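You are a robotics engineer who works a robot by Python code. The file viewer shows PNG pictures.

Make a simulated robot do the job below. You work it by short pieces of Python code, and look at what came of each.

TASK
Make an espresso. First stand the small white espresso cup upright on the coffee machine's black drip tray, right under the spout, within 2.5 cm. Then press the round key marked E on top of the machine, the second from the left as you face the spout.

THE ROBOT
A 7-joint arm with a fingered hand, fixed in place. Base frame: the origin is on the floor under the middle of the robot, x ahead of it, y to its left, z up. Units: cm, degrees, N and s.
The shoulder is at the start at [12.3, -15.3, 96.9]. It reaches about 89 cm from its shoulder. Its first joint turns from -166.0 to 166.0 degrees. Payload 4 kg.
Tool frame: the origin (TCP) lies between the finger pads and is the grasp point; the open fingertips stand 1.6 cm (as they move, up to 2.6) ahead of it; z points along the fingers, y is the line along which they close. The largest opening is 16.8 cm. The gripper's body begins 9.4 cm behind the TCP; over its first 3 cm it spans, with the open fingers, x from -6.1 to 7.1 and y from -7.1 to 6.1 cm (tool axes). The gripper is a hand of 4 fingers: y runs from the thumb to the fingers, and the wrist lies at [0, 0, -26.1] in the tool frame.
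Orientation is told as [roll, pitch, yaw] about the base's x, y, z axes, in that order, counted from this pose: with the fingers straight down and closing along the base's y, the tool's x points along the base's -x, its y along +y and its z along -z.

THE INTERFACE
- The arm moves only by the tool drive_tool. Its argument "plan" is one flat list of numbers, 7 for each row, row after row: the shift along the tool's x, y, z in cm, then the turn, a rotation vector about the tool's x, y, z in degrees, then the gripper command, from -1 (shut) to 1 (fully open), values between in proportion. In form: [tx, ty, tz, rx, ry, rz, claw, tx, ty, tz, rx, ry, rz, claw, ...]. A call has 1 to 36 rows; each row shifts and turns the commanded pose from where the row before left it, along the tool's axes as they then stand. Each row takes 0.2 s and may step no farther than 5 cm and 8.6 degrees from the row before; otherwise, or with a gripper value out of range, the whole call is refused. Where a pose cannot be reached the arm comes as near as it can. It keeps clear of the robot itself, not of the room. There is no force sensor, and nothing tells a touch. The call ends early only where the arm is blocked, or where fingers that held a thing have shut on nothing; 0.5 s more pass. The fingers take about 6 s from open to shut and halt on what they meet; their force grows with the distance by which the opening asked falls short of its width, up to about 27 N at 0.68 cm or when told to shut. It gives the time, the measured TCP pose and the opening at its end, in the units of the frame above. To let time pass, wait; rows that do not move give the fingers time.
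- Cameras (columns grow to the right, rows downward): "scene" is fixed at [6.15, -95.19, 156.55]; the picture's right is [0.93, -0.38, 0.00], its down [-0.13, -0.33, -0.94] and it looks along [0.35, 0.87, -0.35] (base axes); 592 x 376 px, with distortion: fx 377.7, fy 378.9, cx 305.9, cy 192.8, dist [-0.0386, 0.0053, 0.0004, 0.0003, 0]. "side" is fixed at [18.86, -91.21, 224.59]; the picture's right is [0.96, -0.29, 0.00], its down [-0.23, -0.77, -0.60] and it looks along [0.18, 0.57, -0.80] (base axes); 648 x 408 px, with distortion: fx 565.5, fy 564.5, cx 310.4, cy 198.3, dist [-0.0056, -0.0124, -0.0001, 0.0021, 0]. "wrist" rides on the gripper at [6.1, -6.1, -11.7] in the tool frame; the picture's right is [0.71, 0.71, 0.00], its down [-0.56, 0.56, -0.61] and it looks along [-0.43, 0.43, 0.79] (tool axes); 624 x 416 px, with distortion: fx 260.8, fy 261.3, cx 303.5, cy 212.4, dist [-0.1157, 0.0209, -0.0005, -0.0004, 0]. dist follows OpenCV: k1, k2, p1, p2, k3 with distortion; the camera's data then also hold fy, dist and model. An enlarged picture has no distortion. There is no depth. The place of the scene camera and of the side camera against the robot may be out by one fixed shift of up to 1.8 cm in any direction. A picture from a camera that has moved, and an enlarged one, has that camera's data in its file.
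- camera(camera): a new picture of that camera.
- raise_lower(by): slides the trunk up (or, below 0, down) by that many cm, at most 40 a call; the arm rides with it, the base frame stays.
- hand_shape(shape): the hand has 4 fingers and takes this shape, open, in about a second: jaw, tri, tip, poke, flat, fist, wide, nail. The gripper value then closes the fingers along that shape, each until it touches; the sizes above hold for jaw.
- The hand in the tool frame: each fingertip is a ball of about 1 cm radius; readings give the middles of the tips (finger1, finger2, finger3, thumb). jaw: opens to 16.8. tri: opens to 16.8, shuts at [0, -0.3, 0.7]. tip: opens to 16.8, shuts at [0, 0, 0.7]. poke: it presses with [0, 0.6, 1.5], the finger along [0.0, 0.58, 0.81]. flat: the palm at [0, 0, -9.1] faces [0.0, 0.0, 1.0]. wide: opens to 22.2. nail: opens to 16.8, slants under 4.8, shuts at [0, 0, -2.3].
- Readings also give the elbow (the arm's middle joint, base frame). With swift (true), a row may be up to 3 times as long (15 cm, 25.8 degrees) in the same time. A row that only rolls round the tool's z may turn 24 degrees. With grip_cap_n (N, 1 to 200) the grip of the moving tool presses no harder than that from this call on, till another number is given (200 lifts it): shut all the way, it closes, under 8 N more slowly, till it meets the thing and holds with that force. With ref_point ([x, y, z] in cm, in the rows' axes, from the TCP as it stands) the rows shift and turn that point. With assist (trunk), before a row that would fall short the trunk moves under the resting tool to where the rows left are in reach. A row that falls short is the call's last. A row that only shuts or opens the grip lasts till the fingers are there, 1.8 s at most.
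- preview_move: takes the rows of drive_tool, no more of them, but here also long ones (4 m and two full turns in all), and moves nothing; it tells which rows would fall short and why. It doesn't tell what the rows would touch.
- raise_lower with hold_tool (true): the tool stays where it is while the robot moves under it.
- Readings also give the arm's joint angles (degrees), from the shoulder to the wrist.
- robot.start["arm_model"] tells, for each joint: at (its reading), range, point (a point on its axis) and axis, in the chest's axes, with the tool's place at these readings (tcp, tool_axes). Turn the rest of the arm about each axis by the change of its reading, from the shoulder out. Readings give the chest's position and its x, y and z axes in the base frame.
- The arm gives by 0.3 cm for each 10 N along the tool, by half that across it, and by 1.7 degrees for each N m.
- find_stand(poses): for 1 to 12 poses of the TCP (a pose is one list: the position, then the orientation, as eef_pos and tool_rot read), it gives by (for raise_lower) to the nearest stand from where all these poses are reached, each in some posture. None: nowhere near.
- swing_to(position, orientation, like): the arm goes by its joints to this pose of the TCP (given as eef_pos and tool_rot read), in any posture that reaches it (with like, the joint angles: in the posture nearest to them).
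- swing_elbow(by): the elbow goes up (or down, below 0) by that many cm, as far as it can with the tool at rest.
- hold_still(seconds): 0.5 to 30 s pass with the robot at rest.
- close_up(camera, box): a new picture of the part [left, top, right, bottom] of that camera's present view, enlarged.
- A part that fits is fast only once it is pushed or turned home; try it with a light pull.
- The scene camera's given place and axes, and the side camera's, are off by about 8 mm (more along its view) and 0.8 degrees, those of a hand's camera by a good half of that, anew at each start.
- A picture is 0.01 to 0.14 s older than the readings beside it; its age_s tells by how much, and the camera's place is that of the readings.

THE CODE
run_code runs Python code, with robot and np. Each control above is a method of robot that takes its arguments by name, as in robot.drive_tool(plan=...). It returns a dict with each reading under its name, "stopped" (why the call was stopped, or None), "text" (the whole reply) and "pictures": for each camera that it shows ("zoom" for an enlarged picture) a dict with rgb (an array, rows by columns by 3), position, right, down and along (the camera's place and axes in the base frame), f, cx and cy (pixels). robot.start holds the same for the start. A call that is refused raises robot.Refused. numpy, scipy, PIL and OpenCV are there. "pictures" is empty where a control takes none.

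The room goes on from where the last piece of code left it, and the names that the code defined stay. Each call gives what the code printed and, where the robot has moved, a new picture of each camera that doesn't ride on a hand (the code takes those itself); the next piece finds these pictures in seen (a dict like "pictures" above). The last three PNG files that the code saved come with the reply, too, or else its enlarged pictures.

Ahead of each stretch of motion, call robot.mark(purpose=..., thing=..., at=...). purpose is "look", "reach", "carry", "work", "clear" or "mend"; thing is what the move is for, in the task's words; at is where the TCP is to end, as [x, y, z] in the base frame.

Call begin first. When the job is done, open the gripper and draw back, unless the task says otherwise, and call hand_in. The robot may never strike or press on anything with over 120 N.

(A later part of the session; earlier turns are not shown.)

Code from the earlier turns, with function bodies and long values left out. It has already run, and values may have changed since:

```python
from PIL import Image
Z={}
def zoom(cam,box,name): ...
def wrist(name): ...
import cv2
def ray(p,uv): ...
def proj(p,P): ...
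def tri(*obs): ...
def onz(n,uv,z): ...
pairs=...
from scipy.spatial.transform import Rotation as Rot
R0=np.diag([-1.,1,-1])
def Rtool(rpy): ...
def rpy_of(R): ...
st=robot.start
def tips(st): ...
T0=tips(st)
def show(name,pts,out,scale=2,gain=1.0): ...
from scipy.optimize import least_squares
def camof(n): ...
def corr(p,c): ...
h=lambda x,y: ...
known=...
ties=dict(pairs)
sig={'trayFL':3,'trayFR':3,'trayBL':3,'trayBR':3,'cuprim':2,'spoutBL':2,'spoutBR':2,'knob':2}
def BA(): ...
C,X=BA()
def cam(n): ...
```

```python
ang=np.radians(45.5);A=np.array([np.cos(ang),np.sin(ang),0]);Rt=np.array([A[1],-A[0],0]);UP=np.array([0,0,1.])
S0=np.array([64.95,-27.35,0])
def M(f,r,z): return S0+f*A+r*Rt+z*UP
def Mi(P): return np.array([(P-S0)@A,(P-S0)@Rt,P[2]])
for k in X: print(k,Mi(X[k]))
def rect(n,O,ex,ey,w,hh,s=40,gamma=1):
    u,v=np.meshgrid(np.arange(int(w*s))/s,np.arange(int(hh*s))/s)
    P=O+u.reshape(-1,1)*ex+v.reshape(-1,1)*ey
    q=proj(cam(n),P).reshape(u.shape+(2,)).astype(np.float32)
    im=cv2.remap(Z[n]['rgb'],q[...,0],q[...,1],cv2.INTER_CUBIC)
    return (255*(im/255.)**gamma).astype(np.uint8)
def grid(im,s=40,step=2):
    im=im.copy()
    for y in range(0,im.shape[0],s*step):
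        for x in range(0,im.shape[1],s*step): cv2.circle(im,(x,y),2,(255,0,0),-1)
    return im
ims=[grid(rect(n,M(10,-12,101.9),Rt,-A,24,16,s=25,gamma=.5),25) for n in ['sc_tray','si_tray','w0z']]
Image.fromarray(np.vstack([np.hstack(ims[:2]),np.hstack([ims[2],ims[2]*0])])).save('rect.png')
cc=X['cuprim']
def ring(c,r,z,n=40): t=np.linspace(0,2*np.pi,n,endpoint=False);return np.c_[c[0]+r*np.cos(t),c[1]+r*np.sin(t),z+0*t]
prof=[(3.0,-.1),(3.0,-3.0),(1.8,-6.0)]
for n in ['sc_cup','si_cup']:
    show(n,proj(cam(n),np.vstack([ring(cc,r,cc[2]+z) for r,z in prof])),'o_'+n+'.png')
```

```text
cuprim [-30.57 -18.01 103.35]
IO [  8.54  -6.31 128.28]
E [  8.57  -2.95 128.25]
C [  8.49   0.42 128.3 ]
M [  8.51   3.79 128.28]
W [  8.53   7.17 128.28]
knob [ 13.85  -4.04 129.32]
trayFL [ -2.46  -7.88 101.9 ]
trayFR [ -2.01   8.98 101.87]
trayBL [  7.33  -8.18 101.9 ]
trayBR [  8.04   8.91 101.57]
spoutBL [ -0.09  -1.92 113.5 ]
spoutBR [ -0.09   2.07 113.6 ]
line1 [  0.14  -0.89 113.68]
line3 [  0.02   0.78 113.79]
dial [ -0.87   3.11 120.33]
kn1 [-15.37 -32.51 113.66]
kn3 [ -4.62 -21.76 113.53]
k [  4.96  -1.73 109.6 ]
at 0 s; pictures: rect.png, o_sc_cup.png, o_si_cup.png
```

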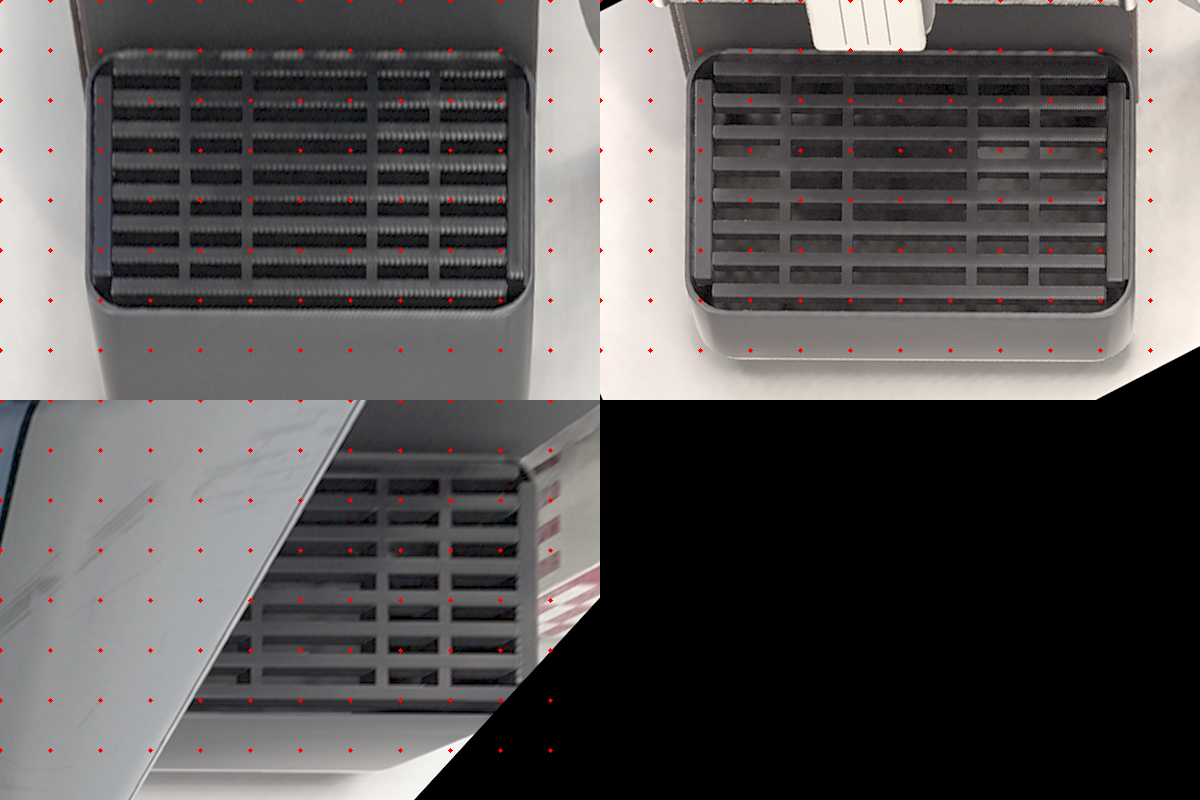

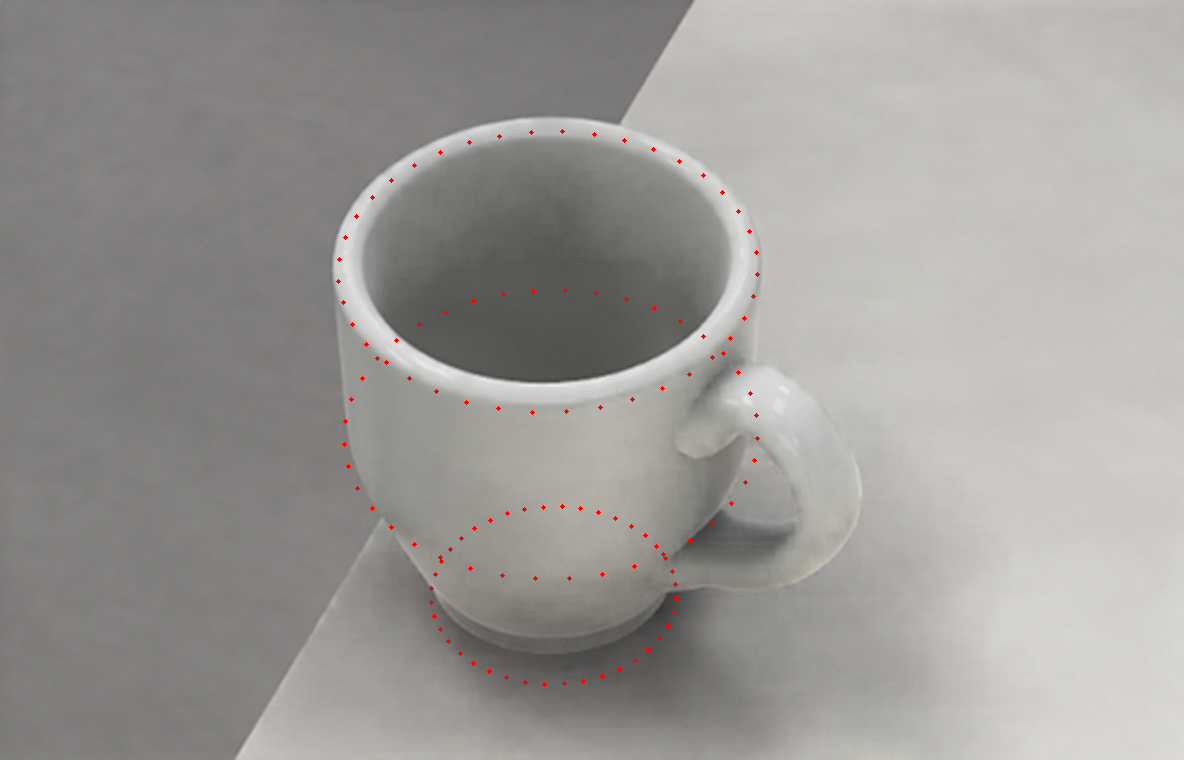

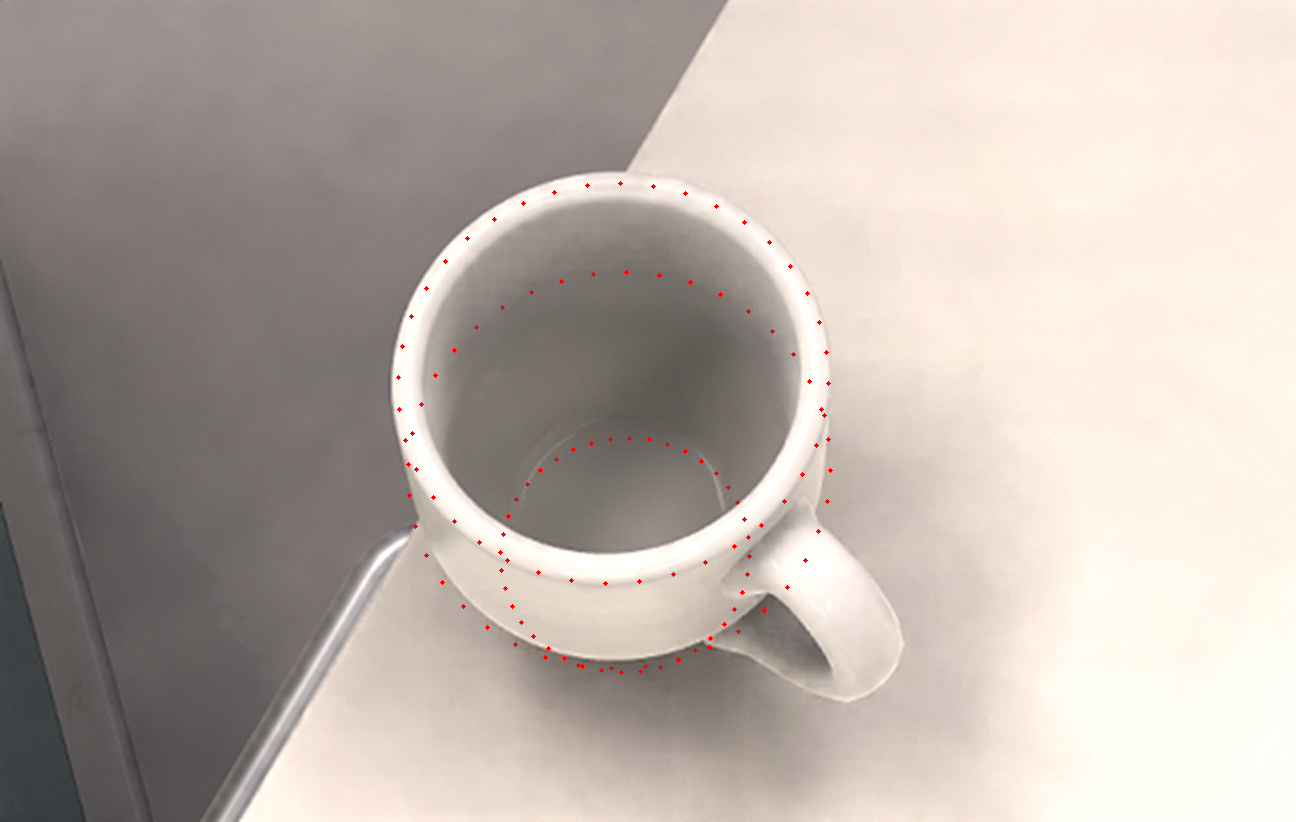

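```python
sil={'sc_cup':[(333,262),(338,340),(345,420),(356,470),(381,519),(410,560),(440,603),(480,640),(548,654),(620,638),(665,595),(700,530),(735,480),(757,330),(761,260),(548,116),(420,143),(680,148),(360,194),(738,196)],
'si_cup':[(391,380),(430,262),(520,190),(620,171),(740,213),(810,296),(830,385),(826,460),(410,500),(440,570),(500,628),(610,659),(690,645)]}
def cup_prof(par):
    cx,cy,z0,H,R,r0,r1,r2=par
    zs=np.array([0,.35,1.3,2.3,3.2,H-.2]);rs=np.array([r0-.05,r0,r1,r2,R-.05,R])
    from scipy.interpolate import PchipInterpolator
    z=np.linspace(0,H-.2,30);r=PchipInterpolator(zs,rs)(z)
    t=np.linspace(0,np.pi,7)[1:]
    return np.r_[r,R-.2+.2*np.cos(t)],np.r_[z,H-.2+.2*np.sin(t)]
def cup_pts(par,n=72):
    r,z=cup_prof(par);return np.vstack([ring(par,a,par[2]+b,n) for a,b in zip(r,z)])
from scipy.spatial import ConvexHull
def sres(par):
    P=cup_pts(par);out=[]
    for n,pts in sil.items():
        eq=ConvexHull(proj(cam(n),P)).equations
        q=np.array([h(*p) for p in pts]);out+=list((q@eq[:,:2].T+eq[:,2]).max(1))
    return np.r_[out,(par[6]-2.35)*3,(par[7]-2.8)*3]
s=least_squares(sres,[30.68,-36.5,97.95,5.7,3.05,1.8,2.35,2.8]);cup=s.x;print(cup,s.fun)
CP=cup_pts(np.r_[0,0,0,cup[3:]])
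def triC(*obs): return tri(*[(cam(n),uv) for n,uv in obs])
for z in (3.0,3.5,4): print('handle',onz(cam('si_cup'),h(878,672),cup[2]+z)-cup[:3],onz(cam('sc_cup'),h(835,500),cup[2]+z)-cup[:3])
def segd(P,a,b):
    t=np.clip((P-a)@(b-a)/((b-a)@(b-a)),0,1);D=P-(a+t[:,None]*(b-a));d=np.linalg.norm(D,axis=1);i=d.argmin();return d[i],P[i],D[i]/d[i]
from scipy.optimize import brentq
def fing(th,f0,z0,r,su):
    t=np.radians(th);zt=np.array([np.sin(t),0,-np.cos(t)]);u=np.array([np.cos(t),0,np.sin(t)]);e=(su*u+np.array([0,1,0]))/2**.5
    O=np.array([f0,0,z0]);tz=-10.4+np.sqrt(144-(r-4.7)**2)
    return O+4.7*e-10.4*zt,O+r*e+tz*zt
def touch(th,f0,z0,su):
    for r in np.arange(7,1,-.02):
        d,p,n=segd(CP,*fing(th,f0,z0,r,su))
        if d<1.0: return r,p,n
    return 1,p,n
for th in (40,45,50,55,60):
  for z0 in (4.6,5.0,5.4):
    fs=np.arange(-2.5,2,.1);dd=[abs(touch(th,f,z0,1)[0]-touch(th,f,z0,-1)[0]) for f in fs];f0=fs[int(np.argmin(dd))]
    ru,pu,nu=touch(th,f0,z0,1);rl,pl,nl=touch(th,f0,z0,-1)
    edge=np.array([[-2,2,z] for z in np.arange(11.6,20,.1)])
    zt=np.array([np.sin(np.radians(th)),0,-np.cos(np.radians(th))])
    print(th,z0,'f0 %.1f r %.2f'%(f0,ru),'up',pu,nu,'%.2f'%(nu@zt),'depth %.2f'%((fing(th,f0,z0,ru,1)[1]-pu)@zt),'low',pl,nl,'%.2f'%(nl@zt),'tipz %.2f'%fing(th,f0,z0,rl,-1)[1][2],'spout %.2f'%segd(edge,*fing(th,f0,z0,ru,1))[0])
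```

```text
[ 30.65 -36.5   97.84   5.76   3.05   1.82   2.16   2.82] [-0.36 -1.18 -1.33  0.1   0.76  0.21 -0.19  0.58 -0.19  0.14  0.16 -2.2
  0.23 -0.02  1.53 -0.55  0.57 -0.46 -1.02  0.44  0.04  0.73  1.13  0.87
 -0.94 -0.87  0.68  0.03 -0.36  0.9   0.72 -0.3  -0.06 -0.57  0.05]
handle [ 2.59 -4.24  3.  ] [ 2.94 -3.49  3.  ]
handle [ 2.54 -4.45  3.5 ] [ 2.69 -4.    3.5 ]
handle [ 2.48 -4.65  4.  ] [ 2.44 -4.5   4.  ]
40 4.6 f0 -0.4 r 4.34 up [1.94 2.31 5.66] [-0.49 -0.78 -0.38] -0.03 depth 0.90 low [-1.36  2.36  2.11] [ 0.53 -0.69  0.49] -0.03 tipz 1.43 spout 1.24
40 5.0 f0 -0.7 r 4.34 up [1.94 2.31 5.66] [-0.51 -0.77 -0.39] -0.03 depth 0.40 low [-1.62  2.31  2.3 ] [ 0.47 -0.77  0.43] -0.03 tipz 1.81 spout 1.23
40 5.4 f0 -1.0 r 4.32 up [1.94 2.31 5.66] [-0.43 -0.76 -0.49] 0.10 depth -0.10 low [-1.65  2.35  2.49] [ 0.67 -0.7   0.27] 0.22 tipz 2.23 spout 1.21
45 4.6 f0 -0.5 r 4.36 up [1.73 2.47 5.66] [-0.57 -0.63 -0.53] -0.03 depth 0.77 low [-1.36  2.36  2.11] [ 0.47 -0.71  0.52] -0.03 tipz 1.31 spout 1.40
45 5.0 f0 -0.9 r 4.38 up [1.73 2.47 5.66] [-0.57 -0.63 -0.53] -0.03 depth 0.20 low [-1.36  2.36  2.11] [ 0.58 -0.71  0.41] 0.12 tipz 1.70 spout 1.40
45 5.4 f0 -1.2 r 4.28 up [1.69 2.41 5.73] [-0.38 -0.62 -0.69] 0.22 depth -0.21 low [-1.62  2.31  2.3 ] [ 0.63 -0.76  0.19] 0.31 tipz 2.11 spout 1.34
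50 4.6 f0 -0.6 r 4.36 up [1.73 2.47 5.66] [-0.53 -0.62 -0.58] -0.03 depth 0.49 low [-1.36  2.36  2.11] [ 0.42 -0.72  0.55] -0.03 tipz 1.22 spout 1.74
50 5.0 f0 -1.1 r 4.36 up [1.73 2.47 5.66] [-0.38 -0.62 -0.69] 0.15 depth -0.15 low [-1.36  2.36  2.11] [ 0.49 -0.72  0.49] 0.06 tipz 1.62 spout 1.75
50 5.4 f0 -1.6 r 4.18 up [1.25 2.67 5.73] [-0.27 -0.29 -0.92] 0.38 depth -0.38 low [-1.81  2.16  2.3 ] [ 0.5  -0.84  0.21] 0.24 tipz 2.09 spout 1.77
55 4.6 f0 -0.7 r 4.32 up [1.73 2.47 5.66] [-0.49 -0.59 -0.64] -0.03 depth 0.21 low [-1.1   2.35  1.92] [ 0.36 -0.74  0.57] -0.03 tipz 1.16 spout 2.15
55 5.0 f0 -1.4 r 4.30 up [1.47 2.55 5.73] [-0.18 -0.49 -0.85] 0.34 depth -0.34 low [-1.36  2.36  2.11] [ 0.49 -0.7   0.53] 0.09 tipz 1.58 spout 2.22
55 5.4 f0 -2.4 r 3.90 up [0.49 2.8  5.76] [ 0.02  0.05 -1.  ] 0.59 depth -0.59 low [-2.03  2.03  2.49] [ 0.66 -0.71  0.24] 0.40 tipz 2.25 spout 2.52
60 4.6 f0 -1.0 r 4.34 up [1.47 2.55 5.73] [-0.44 -0.52 -0.73] -0.02 depth 0.02 low [-1.1   2.35  1.92] [ 0.32 -0.72  0.62] -0.03 tipz 1.16 spout 2.65
60 5.0 f0 -2.1 r 4.14 up [0.74 2.75 5.76] [-0.   -0.18 -0.98] 0.49 depth -0.49 low [-1.57  2.24  2.11] [ 0.62 -0.67  0.42] 0.33 tipz 1.70 spout 2.89
60 5.4 f0 -2.5 r 3.20 up [0.   2.75 5.73] [ 0.06  0.48 -0.87] 0.49 depth -0.49 low [-1.85  2.2   2.49] [ 0.7  -0.63  0.33] 0.44 tipz 2.16 spout 3.04
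at 0 s; pictures: none, as the robot has not moved
```

```python
from scipy.interpolate import splprep,splev
hl=np.array([(3.0,4.6),(3.7,4.95),(4.5,4.7),(5.0,3.7),(4.6,2.6),(3.6,1.8),(2.4,1.4)])
tck,_=splprep(hl.T,s=0);hr,hz=splev(np.linspace(0,1,25),tck)
def handle(a,ws=(-.28,0,.28)):
    a=np.radians(a);e=np.array([np.cos(a),np.sin(a),0]);w=np.array([-e[1],e[0],0])
    return np.vstack([hr[:,None]*e+hz[:,None]*UP+k*w for k in ws])
for n in ['sc_cup','si_cup']: show(n,proj(cam(n),handle(-60,(-.28,.28))+cup[:3]),'o_'+n+'.png')
for rel in range(0,181,10):
    H=handle(rel)
    print(rel,[round(min(segd(H,*fing(48,-.6,4.65,r,su))[0] for r in (4.35,5,6))-1.3,2) for su in (1,-1)])
am=robot.start['arm_model']
def fk(q,chest=104.97):
    R=np.eye(3);t=np.zeros(3);pts=[]
    for qi,q0,p,a in zip(q,am['at'],am['point'],am['axis']):
        p=np.array(p);pts.append(R@p+t);Ri=Rot.from_rotvec(np.array(a)/np.linalg.norm(a)*np.radians(qi-q0)).as_matrix()
        t=t+R@(p-Ri@p);R=R@Ri
    c=np.array([0,0,chest])
    return R@np.array(am['tcp'])+t+c,R@np.array(am['tool_axes']).T,np.array(pts)+c
lo,hi=np.array(am['range']).T
def ik(P,R,q0,chest=104.97,w=.002):
    def f(q):
        p,r,_=fk(q,chest);return np.r_[p-P,Rot.from_matrix(r@R.T).as_rotvec()*30,(q-q0)*w]
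    s=least_squares(f,np.clip(q0,lo+.1,hi-.1),bounds=(lo,hi));return s.x,np.linalg.norm(s.fun[:6])
def Rg(az,th,camside):
    a,t=np.radians([az,th]);f=np.array([np.cos(a),np.sin(a),0]);z=f*np.sin(t)-UP*np.cos(t);u=f*np.cos(t)+UP*np.sin(t)
    c=Rot.from_rotvec(z*np.radians(camside)).apply(-u)   # camera direction=(x-y)/sqrt2
    d=np.cross(z,c) # (x+y)/sqrt2
    return np.array([(c+d)/2**.5,(d-c)/2**.5,z]).T
q0=np.array(st['joint angles'])
for az in (-60,10,20,110,120,215):
    q,e=ik(cup[:3]+[0,0,4.65],Rg(az,48,0),q0);print(az,rpy_of(Rg(az,48,0)),q,round(e,2),fk(q)[2][[2,3,4,5]].tolist().__repr__()[:0],fk(q)[2][[2,3,4,5]].round(0).tolist())
q,e=ik(M(1,0,106.6),Rg(45.5,48,0),q0);print(q,e,fk(q)[2].round(0).tolist())
```

```text
0 [np.float64(1.75), np.float64(3.48)]
10 [np.float64(1.2), np.float64(3.18)]
20 [np.float64(0.65), np.float64(2.84)]
30 [np.float64(0.11), np.float64(2.48)]
40 [np.float64(-0.29), np.float64(2.1)]
50 [np.float64(-0.36), np.float64(1.7)]
60 [np.float64(-0.25), np.float64(1.28)]
70 [np.float64(0.16), np.float64(0.86)]
80 [np.float64(0.62), np.float64(0.42)]
90 [np.float64(1.05), np.float64(-0.07)]
100 [np.float64(1.45), np.float64(-0.58)]
110 [np.float64(1.85), np.float64(-0.95)]
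120 [np.float64(2.23), np.float64(-1.25)]
130 [np.float64(2.59), np.float64(-1.22)]
140 [np.float64(2.94), np.float64(-1.24)]
150 [np.float64(3.29), np.float64(-0.88)]
160 [np.float64(3.63), np.float64(-0.1)]
170 [np.float64(3.96), np.float64(0.73)]
180 [np.float64(4.28), np.float64(1.56)]
-60 [  38.14  -31.7  -116.21] [  95.1  -104.37  -26.26  147.     50.74   26.15  -12.83] 0.0  [[5.0, -17.0, 105.0], [-4.0, -18.0, 130.0], [16.0, -15.0, 122.0], [21.0, -20.0, 120.0]]
10 [ 38.14 -31.7  -46.21] [112.82 -34.93   1.29 123.54 -61.43  32.26 -87.43] 0.0  [[-0.0, -15.0, 105.0], [0.0, -19.0, 131.0], [5.0, -38.0, 122.0], [12.0, -40.0, 120.0]]
20 [ 38.14 -31.7  -36.21] [111.63 -32.68   9.44 114.53 -69.26  38.29 -89.66] 0.0  [[-0.0, -15.0, 105.0], [1.0, -23.0, 130.0], [5.0, -42.0, 121.0], [12.0, -43.0, 120.0]]
110 [ 38.14 -31.7   53.79] [  42.47   31.1    26.76   93.49  -54.74  100.69 -172.  ] 10.49  [[18.0, -11.0, 105.0], [22.0, -26.0, 127.0], [28.0, -45.0, 119.0], [35.0, -47.0, 117.0]]
120 [ 38.14 -31.7   63.79] [  43.09   26.14   28.45   90.99  -58.74  104.68 -172.  ] 9.66  [[18.0, -11.0, 105.0], [24.0, -26.0, 126.0], [31.0, -45.0, 119.0], [38.0, -46.0, 117.0]]
215 [ 38.14 -31.7  158.79] [  86.14  -69.29   30.29   88.31  -84.    115.   -172.  ] 13.3  [[7.0, -17.0, 105.0], [23.0, -21.0, 126.0], [42.0, -27.0, 119.0], [45.0, -20.0, 118.0]]
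[ 57.2  -12.28  44.65  49.   -84.    41.27 -51.98] 1.6122700268265033 [[6.0, 0.0, 89.0], [15.0, -14.0, 97.0], [15.0, -14.0, 105.0], [30.0, -29.0, 121.0], [45.0, -44.0, 123.0], [51.0, -39.0, 123.0], [55.0, -36.0, 119.0]]
at 0 s; pictures: o_sc_cup.png, o_si_cup.png
```

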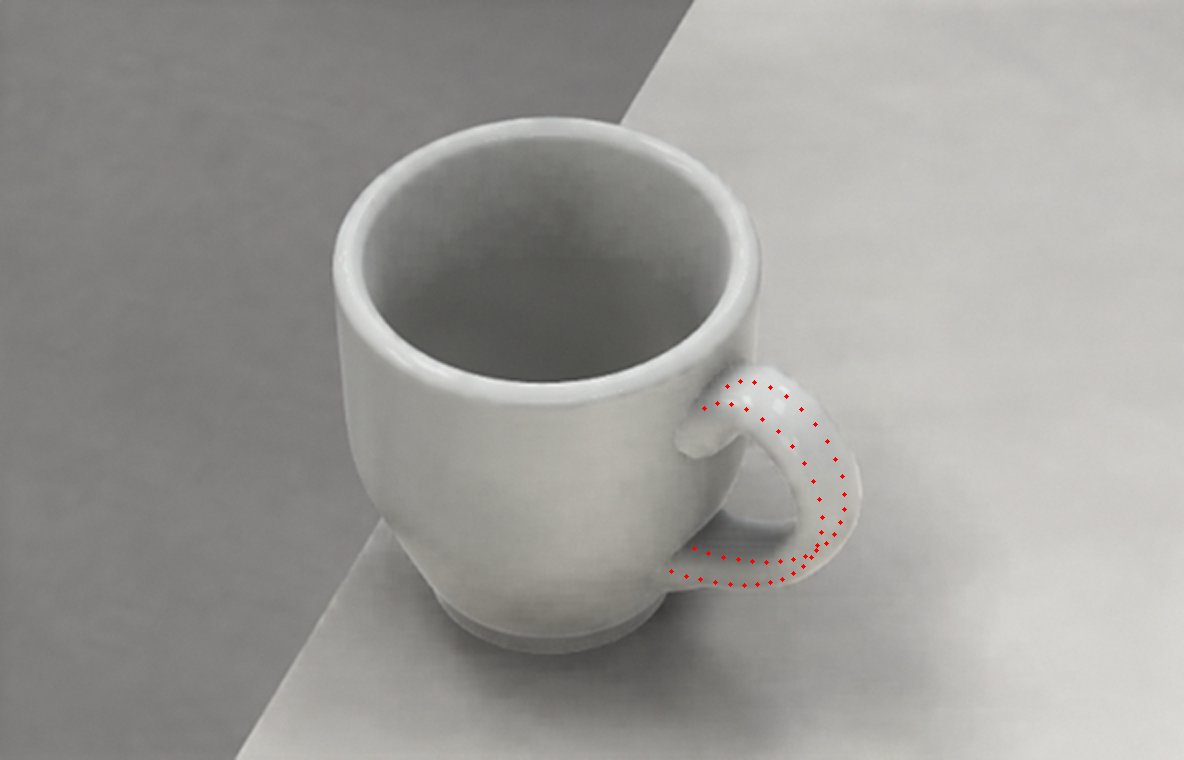

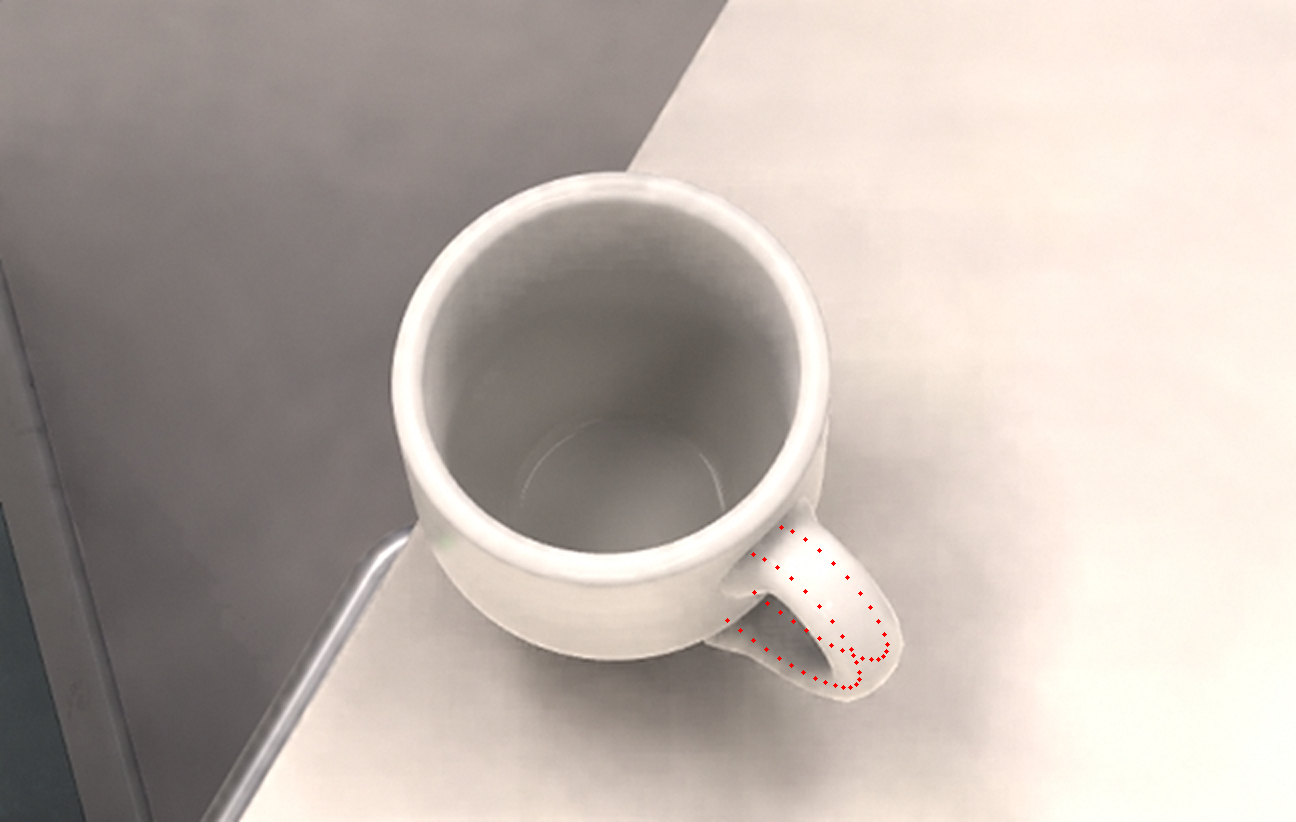

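```python
rng=np.random.default_rng(0)
def best(P,R,chest,n=12):
    out=[]
    for i in range(n):
        qs=q0+rng.normal(0,35,7) if i else q0
        def f(q):
            p,r,_=fk(q,chest);return np.r_[(p-P)*3,Rot.from_matrix(r@R.T).as_rotvec()*90,((q-(lo+hi)/2)/((hi-lo)/2))**5*.3]
        s=least_squares(f,np.clip(qs,lo+1,hi-1),bounds=(lo,hi),max_nfev=60);out.append((s.cost,s.x,np.linalg.norm(s.fun[:6])/3))
    out.sort(key=lambda t:t[0]);return out[0][1:]
for ch in (104.97,110):
  for az in (35,40,45.5):
    q,e=best(M(1,0,106.6),Rg(az,48,0),ch,3);print(ch,az,q,round(e,2))
for az in (35,40,45.5):
    print(robot.find_stand(poses=[list(M(1,0,106.6))+list(rpy_of(Rg(az,48,0))),list(cup[:3]+[0,0,4.65])+list(rpy_of(Rg(18,48,0)))])['text'])
```

```text
104.97 35 [ 66.81 -26.4   37.67  59.71 -69.31  39.76 -54.3 ] 0.0
104.97 40 [ 56.53 -11.41  44.34  47.68 -83.32  41.8  -47.68] 0.01
104.97 45.5 [ 57.19 -12.28  44.65  49.   -84.    41.27 -51.98] 1.61
110 35 [ 72.92 -35.2   39.07  68.42 -59.89  34.88 -65.46] 0.0
110 40 [ 66.   -24.89  42.68  62.55 -68.68  37.99 -64.21] 0.0
110 45.5 [ 55.84 -10.4   50.    49.39 -82.55  41.46 -57.57] 0.01
by: 0.0
by: 0.0
by: None
at 0 s; pictures: scene, side
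```

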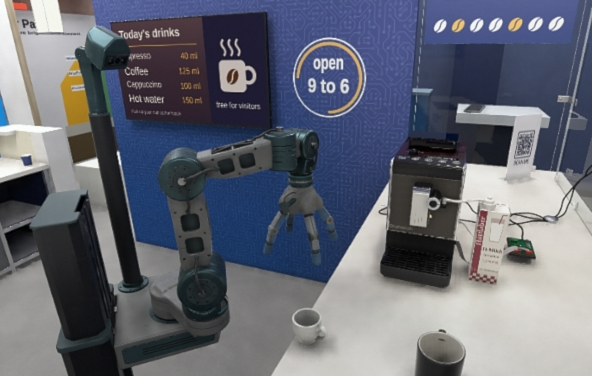

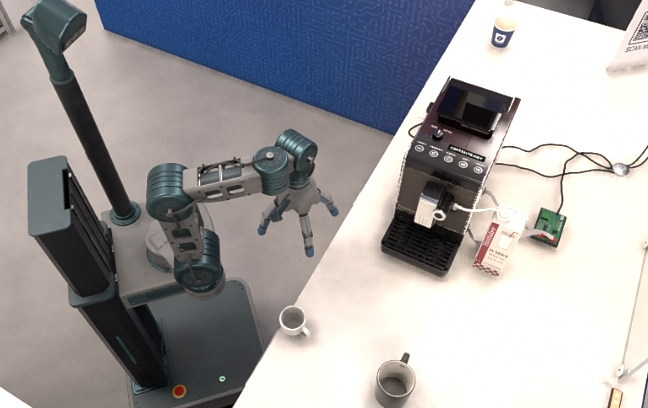

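```python
from scipy.spatial.transform import Slerp
TH=48;AZ=18
def claw_r(r): return float(np.clip(2*(2*(r-1))/16.8-1,-1,1))
def rows(P0,Ra,way):
    out=[]
    for P,R,c in way:
        out+=list(Ra.T@(P-P0))+list(Rot.from_matrix(Ra.T@R).as_rotvec(degrees=True))+[c];P0,Ra=P,R
    a=np.array(out).reshape(-1,7);print('rows',len(a),'max',np.linalg.norm(a[:,:3],axis=1).max().round(2),np.linalg.norm(a[:,3:6],axis=1).max().round(2))
    return [float(v) for v in out]
def pose(r): return np.array(r['eef_pos']),Rtool(r['tool_rot'])
def bez(pts,t):
    pts=[np.array(p,float) for p in pts]
    while len(pts)>1: pts=[a+(b-a)*t for a,b in zip(pts,pts[1:])]
    return pts[0]
def slerp(Ra,Rb,t): return Slerp([0,1],Rot.from_matrix([Ra,Rb]))(np.clip(t,0,1)).as_matrix()
ease=lambda t,k=.7:(1-k)*t+k*t*t*(3-2*t)
DIRS=np.array([[1,0,0],[0,1,0],[-1,0,0],[0,-1,0.]])
def hand_segs(P,R,r):
    tz=-10.4+np.sqrt(144-(r-4.7)**2)
    return [(P+R@(4.7*d-10.4*UP),P+R@(r*d+tz*UP)) for d in DIRS]
fa=np.array([np.cos(np.radians(AZ)),np.sin(np.radians(AZ)),0])
RG=Rg(AZ,TH,0);PG=cup[:3]-.65*fa+4.7*UP
Ppre=PG-5*RG[:,2]
P0,Ra=pose(st);P0=P0+5*UP
def reach_way(P0,Ra):
    N=18;way=[]
    for i in range(1,N+1):
        t=ease(i/N);r=9.4+(5.8-9.4)*min(1,i/15)
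        way.append((bez([P0,Ppre-8*RG[:,2]+[2,2,0],Ppre],t),slerp(Ra,RG,t*1.1),claw_r(r)))
    return way
way=reach_way(P0,Ra);CW=np.vstack([CP,handle(-60)])+cup[:3];q=q0
for P,R,c in way:
    r=(c+1)*4.2+1;sg=hand_segs(P,R,r);q,e=ik(P,R,q,109.97)
    print(P,round(min(segd(CW,*s)[0] for s in sg)-1,1),round(min(s[1][2] for s in sg)-1-cup[2],1),q.round(0),round(e,2))
print(robot.preview_move(plan=rows(*pose(st),way))['text'])
```

```text
[ 37.83 -15.7  113.67] 13.1 13.9 [ 65. -53. -14. 105. -37.  89. -65.] 0.0
[ 36.8  -17.23 113.49] 11.6 13.4 [ 70. -52. -15. 106. -40.  86. -65.] 0.0
[ 35.54 -19.11 113.24] 9.8 12.8 [ 75. -52. -16. 107. -44.  84. -66.] 0.0
[ 34.14 -21.25 112.93] 8.0 12.1 [ 81. -50. -16. 108. -48.  80. -68.] 0.0
[ 32.68 -23.52 112.56] 6.4 11.3 [ 87. -48. -15. 109. -53.  77. -71.] 0.0
[ 31.24 -25.81 112.13] 5.2 10.5 [ 93. -46. -14. 110. -56.  73. -74.] 0.0
[ 29.89 -28.04 111.65] 4.5 9.7 [ 98. -43. -12. 110. -60.  68. -76.] 0.0
[ 28.69 -30.11 111.12] 3.6 8.8 [102. -40.  -9. 110. -63.  64. -79.] 0.0
[ 27.68 -31.97 110.54] 3.0 8.0 [106. -38.  -6. 111. -66.  61. -82.] 0.0
[ 26.89 -33.58 109.93] 2.9 7.2 [109. -36.  -3. 111. -68.  57. -84.] 0.0
[ 26.32 -34.91 109.31] 3.1 6.4 [111. -34.   0. 111. -69.  53. -86.] 0.0
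[ 25.97 -35.95 108.68] 3.4 5.7 [113. -32.   3. 112. -70.  50. -88.] 0.0
[ 25.82 -36.72 108.07] 3.5 5.1 [114. -31.   6. 113. -71.  47. -90.] 0.0
[ 25.83 -37.25 107.48] 3.5 4.5 [115. -30.   8. 114. -71.  44. -92.] 0.0
[ 25.95 -37.58 106.95] 3.4 4.0 [116. -30.  10. 116. -71.  41. -93.] 0.0
[ 26.14 -37.76 106.49] 3.3 3.6 [116. -30.  10. 116. -71.  40. -94.] 0.0
[ 26.34 -37.83 106.13] 3.3 3.2 [116. -30.  11. 117. -70.  40. -95.] 0.0
[ 26.5  -37.85 105.89] 3.2 3.0 [116. -30.  11. 117. -69.  39. -95.] 0.0
rows 18 max 5.04 4.5
would fall short: row 7, 8, 9, 10, 11, 12, 13, 14, 15, 16, 17, 18 (row 7: the arm would meet the robot's body; short by 2.6 cm and 4.0 degrees; another posture of the arm reaches the last pose; with assist the robot looks for a place from which the rows are in reach)
fingertips at the last pose, as now bent (base frame): [[20.6, -32.8, 100.6], [28.9, -30.1, 110.4], [33.0, -42.6, 110.4], [24.6, -45.3, 100.6]]
at 0 s; pictures: scene, side
```

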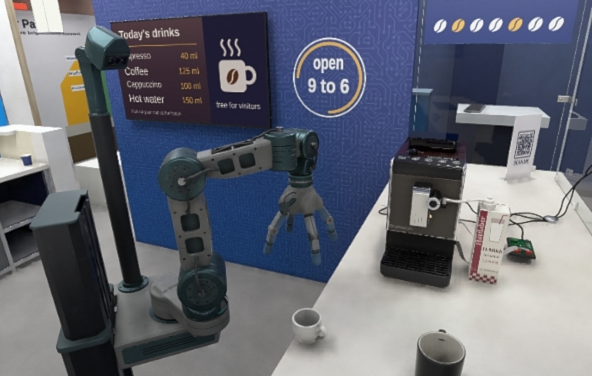

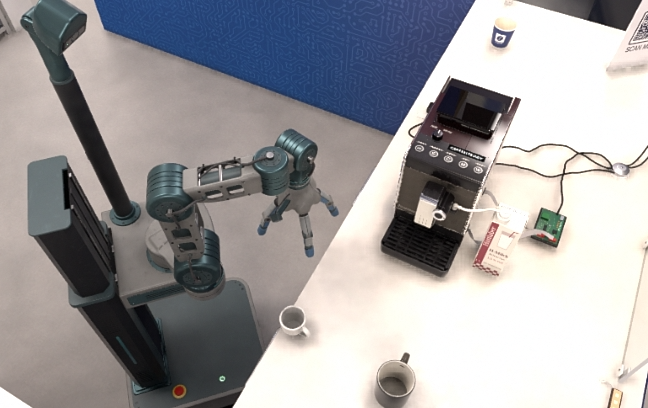

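```python
def reach_way(P0,Ra,c1,c2,k=1.1,N=18):
    way=[]
    for i in range(1,N+1):
        t=ease(i/N);r=9.4+(5.8-9.4)*min(1,i/15)
        way.append((bez([P0,P0+c1,Ppre+c2,Ppre],t),slerp(Ra,RG,t*k),claw_r(r)))
    return way
Ps,Ra=pose(st)
for up in (5,0):
  for c1,c2 in [([0,-10,0],[-4,-1,5]),([0,-18,0],[-2,-2,6]),([2,-25,0],[0,-4,7]),([-4,-8,0],[-3,0,5])]:
    way=reach_way(Ps+up*UP,Ra,np.array(c1)+(5-up)*UP,np.array(c2))+[(PG-2.5*RG[:,2],RG,claw_r(5.5)),(PG,RG,claw_r(4.7))]
    print(up,c1,c2,robot.preview_move(plan=rows(Ps+up*UP,Ra,way))['text'].split('\n')[0])
```

```text
rows 20 max 2.78 4.5
5 [0, -10, 0] [-4, -1, 5] every row is in reach
rows 20 max 2.73 4.5
5 [0, -18, 0] [-2, -2, 6] every row is in reach
rows 20 max 3.15 4.5
5 [2, -25, 0] [0, -4, 7] every row is in reach
rows 20 max 2.68 4.5
5 [-4, -8, 0] [-3, 0, 5] every row is in reach
rows 20 max 2.74 4.5
0 [0, -10, 0] [-4, -1, 5] would fall short: row 7, 8, 9, 10, 11, 12, 13, 14, 15, 16, 17, 19, 20 (row 7: the arm would meet the robot's body; short by 2.3 cm and 4.0 degrees; another posture of the arm reaches the last pose; with assist the robot looks for a place from which the rows are in reach)
rows 20 max 2.74 4.5
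0 [0, -18, 0] [-2, -2, 6] would fall short: row 2, 4, 6 (row 2: joint 5 at its end (1 is at the shoulder); short by 1.1 cm and 1.0 degrees; another posture of the arm reaches the last pose; with assist the robot looks for a place from which the rows are in reach)
rows 20 max 3.19 4.5
0 [2, -25, 0] [0, -4, 7] would fall short: row 2, 3, 4, 5, 6, 7 (row 2: joint 5 at its end (1 is at the shoulder); short by 1.7 cm and 1.0 degrees; another posture of the arm reaches the last pose; with assist the robot looks for a place from which the rows are in reach)
rows 20 max 2.64 4.5
0 [-4, -8, 0] [-3, 0, 5] would fall short: row 7, 8, 9, 10, 11, 12, 13, 14, 15, 16, 17, 19, 20 (row 7: the arm would meet the robot's body; short by 2.6 cm and 4.0 degrees; another posture of the arm reaches the last pose; with assist the robot looks for a place from which the rows are in reach)
at 0 s; pictures: scene, side
```

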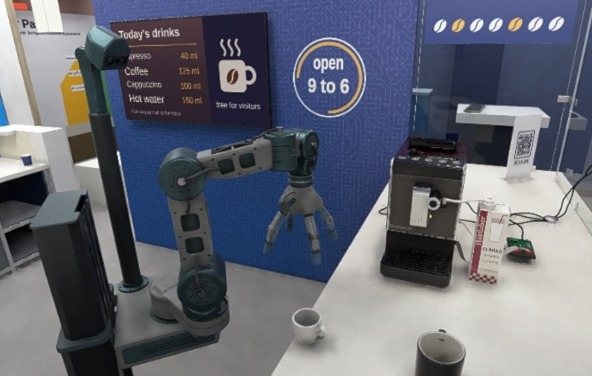

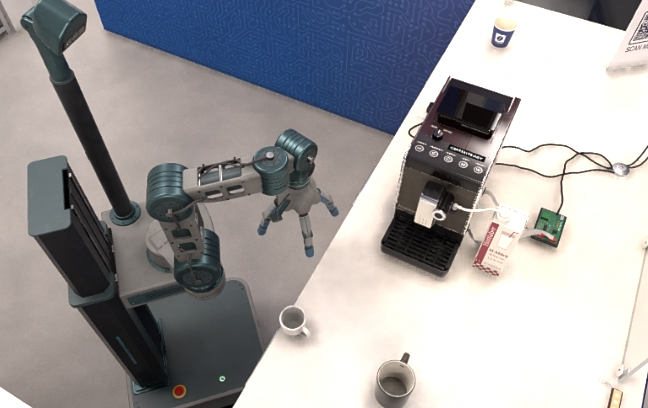

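```python
def fdir(az): return np.array([np.cos(np.radians(az)),np.sin(np.radians(az)),0])
base=reach_way(Ps+5*UP,Ra,np.array([-1,-12,0]),np.array([-4,-1,4]),N=9)+[(PG,RG,claw_r(4.7)),(PG+5*UP,RG,claw_r(4.7))]
for az in (30,35,40):
    RP=Rg(az,TH,0);PP=M(1.6,0,101.9+4.7)-.65*fdir(az)
    w=base+[(PP-8*fdir(az)+5*UP,Rg(az-5,TH,0),0),(PP-3*RP[:,2],RP,0),(PP,RP,0),(PP-6*RP[:,2],RP,0),(PP-12*RP[:,2],Rg(az-8,TH,0),0)]
    print(az,robot.preview_move(plan=rows(Ps+5*UP,Ra,w))['text'].split('\n')[0])
for cs in (135,-135,45,-45,0):
    R=Rg(-10,38,cs);print(cs,'thumb dir',-R[:,1],'finger',R@[0,.58,.81],*ik(X['E']+2*UP,R,np.array([73,-35,39,68,-60,35,-65.]),109.97))
way=reach_way(Ps+5*UP,Ra,np.array([-1,-12,0]),np.array([-4,-1,4]))
print([round(float(min(segd(CW,*s)[0] for s in hand_segs(P,R,(c+1)*4.2+1))-1),1) for P,R,c in way])
```

```text
rows 16 max 29.49 9.0
30 every row is in reach
rows 16 max 29.76 12.0
35 every row is in reach
rows 16 max 30.1 17.0
40 every row is in reach
135 thumb dir [ 0.17  0.98 -0.  ] finger [ 0.39 -0.66 -0.64] [ 36.39 -32.4   21.22  36.46  33.91  83.37  61.01] 0.00172506229391508
-135 thumb dir [ 0.78 -0.14  0.62] finger [ 0.04 -0.01 -1.  ] [  42.34  -28.03   23.25   33.74  -28.32   84.42 -155.19] 0.013275289880630035
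45 thumb dir [-0.78  0.14 -0.62] finger [ 0.94 -0.17 -0.28] [ 38.4  -27.77  16.94  44.67  -2.35  80.39   1.82] 0.0018431234793460534
-45 thumb dir [-0.17 -0.98 -0.  ] finger [ 0.59  0.48 -0.64] [ 40.72 -25.8   21.9   35.95 -27.85  83.51 -66.18] 0.003998217254102562
0 thumb dir [-0.67 -0.6  -0.44] finger [ 0.88  0.26 -0.39] [ 37.03 -22.04  17.92  42.68 -19.97  80.98 -29.19] 0.0017978890137238526
[13.6, 12.7, 11.4, 9.9, 8.2, 6.6, 5.3, 4.8, 3.7, 2.6, 2.5, 2.9, 3.4, 3.6, 3.6, 3.5, 3.4, 3.2]
at 0 s; pictures: scene, side
```

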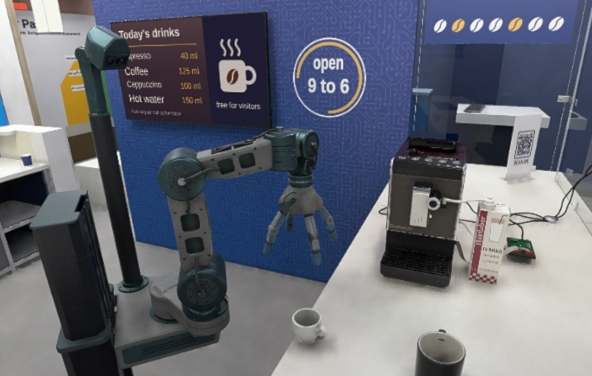

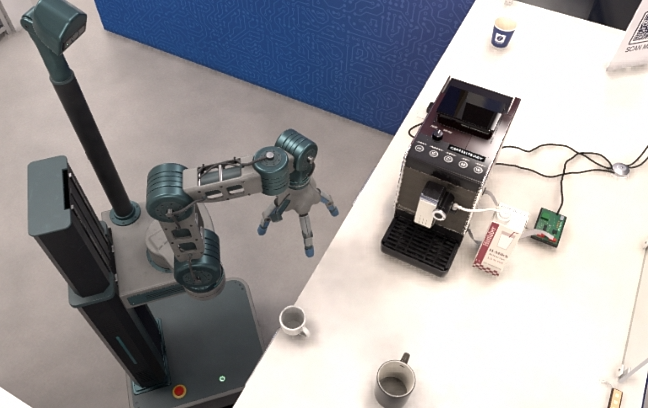

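```python
robot.mark(purpose='reach',thing='small white espresso cup',at=[float(v) for v in PG])
r=robot.raise_lower(by=5)
P0,Ra=pose(r);print(P0)
way=reach_way(P0,Ra,np.array([-1,-12,0]),np.array([-4,-1,4]))
plan=rows(P0,Ra,way);pv=robot.preview_move(plan=plan)['text'];print(pv)
if pv.startswith('every'):
    r=robot.drive_tool(plan=plan);print(r['text'],r['stopped']);print(Ppre,rpy_of(RG));r1=r
    wrist('w1');zoom('scene',[245,268,345,352],'sc_pre');zoom('side',[225,265,335,345],'si_pre')
    pts=np.vstack([tips(r),ring(cup,3.05,cup[2]+5.56,24),ring(cup,1.77,cup[2],16)])
    for n in ['w1','sc_pre','si_pre']: show(n,proj(cam(n),pts),'o_'+n+'.png')
```

```text
[ 38.41 -14.75 113.9 ]
rows 18 max 2.74 4.5
every row is in reach
fingertips at the last pose, as now bent (base frame): [[20.7, -32.7, 100.5], [29.1, -30.0, 110.3], [33.1, -42.5, 110.3], [24.8, -45.2, 100.5]]
clock: 5.1
eef_pos: [26.35, -37.72, 105.78]
tool_rot: [38.4, -31.8, -38.3]
gripper_width: 9.55
shape: jaw
fingertips: [[5.7, 0.01, 0.56], [-0.01, 5.62, 0.61], [-5.61, -0.05, 0.6], [-0.05, -5.71, 0.75]]
joint angles: [117.8, -32.9, 11.6, 116.1, -69.2, 39.0, -95.1]
elbow: [-0.94, -23.42, 134.79]
joints allow a turn about the tool's z of: [270.0, -80.0]
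trunk travel left (down, up): [-58.3, 0.7]
chest position: [-0.01, -0.07, 109.96]
chest axes: [[1.0, 0.0, 0.0001], [0.0, 1.0, 0.0001], [-0.0001, -0.0001, 1.0]] None
[ 26.5  -37.85 105.89] [ 38.14 -31.7  -38.21]
sc_pre {'position': array([  6.15, -95.19, 156.55]), 'right': array([ 0.93, -0.38,  0.  ]), 'down': array([-0.13, -0.33, -0.94]), 'along': array([ 0.35,  0.87, -0.35]), 'f': 1690.7, 'cx': 345.2, 'cy': -336.1, 'age_s': 0.029, 'rgb': (380, 592, 3)}
si_pre {'position': array([ 18.86, -91.21, 224.59]), 'right': array([ 0.96, -0.29,  0.  ]), 'down': array([-0.23, -0.77, -0.6 ]), 'along': array([ 0.18,  0.57, -0.8 ]), 'f': 2889.2, 'cx': 479.8, 'cy': -341.3, 'age_s': 0.043, 'rgb': (411, 648, 3)}
at 5 s; pictures: scene, side, o_w1.png, o_sc_pre.png, o_si_pre.png
```

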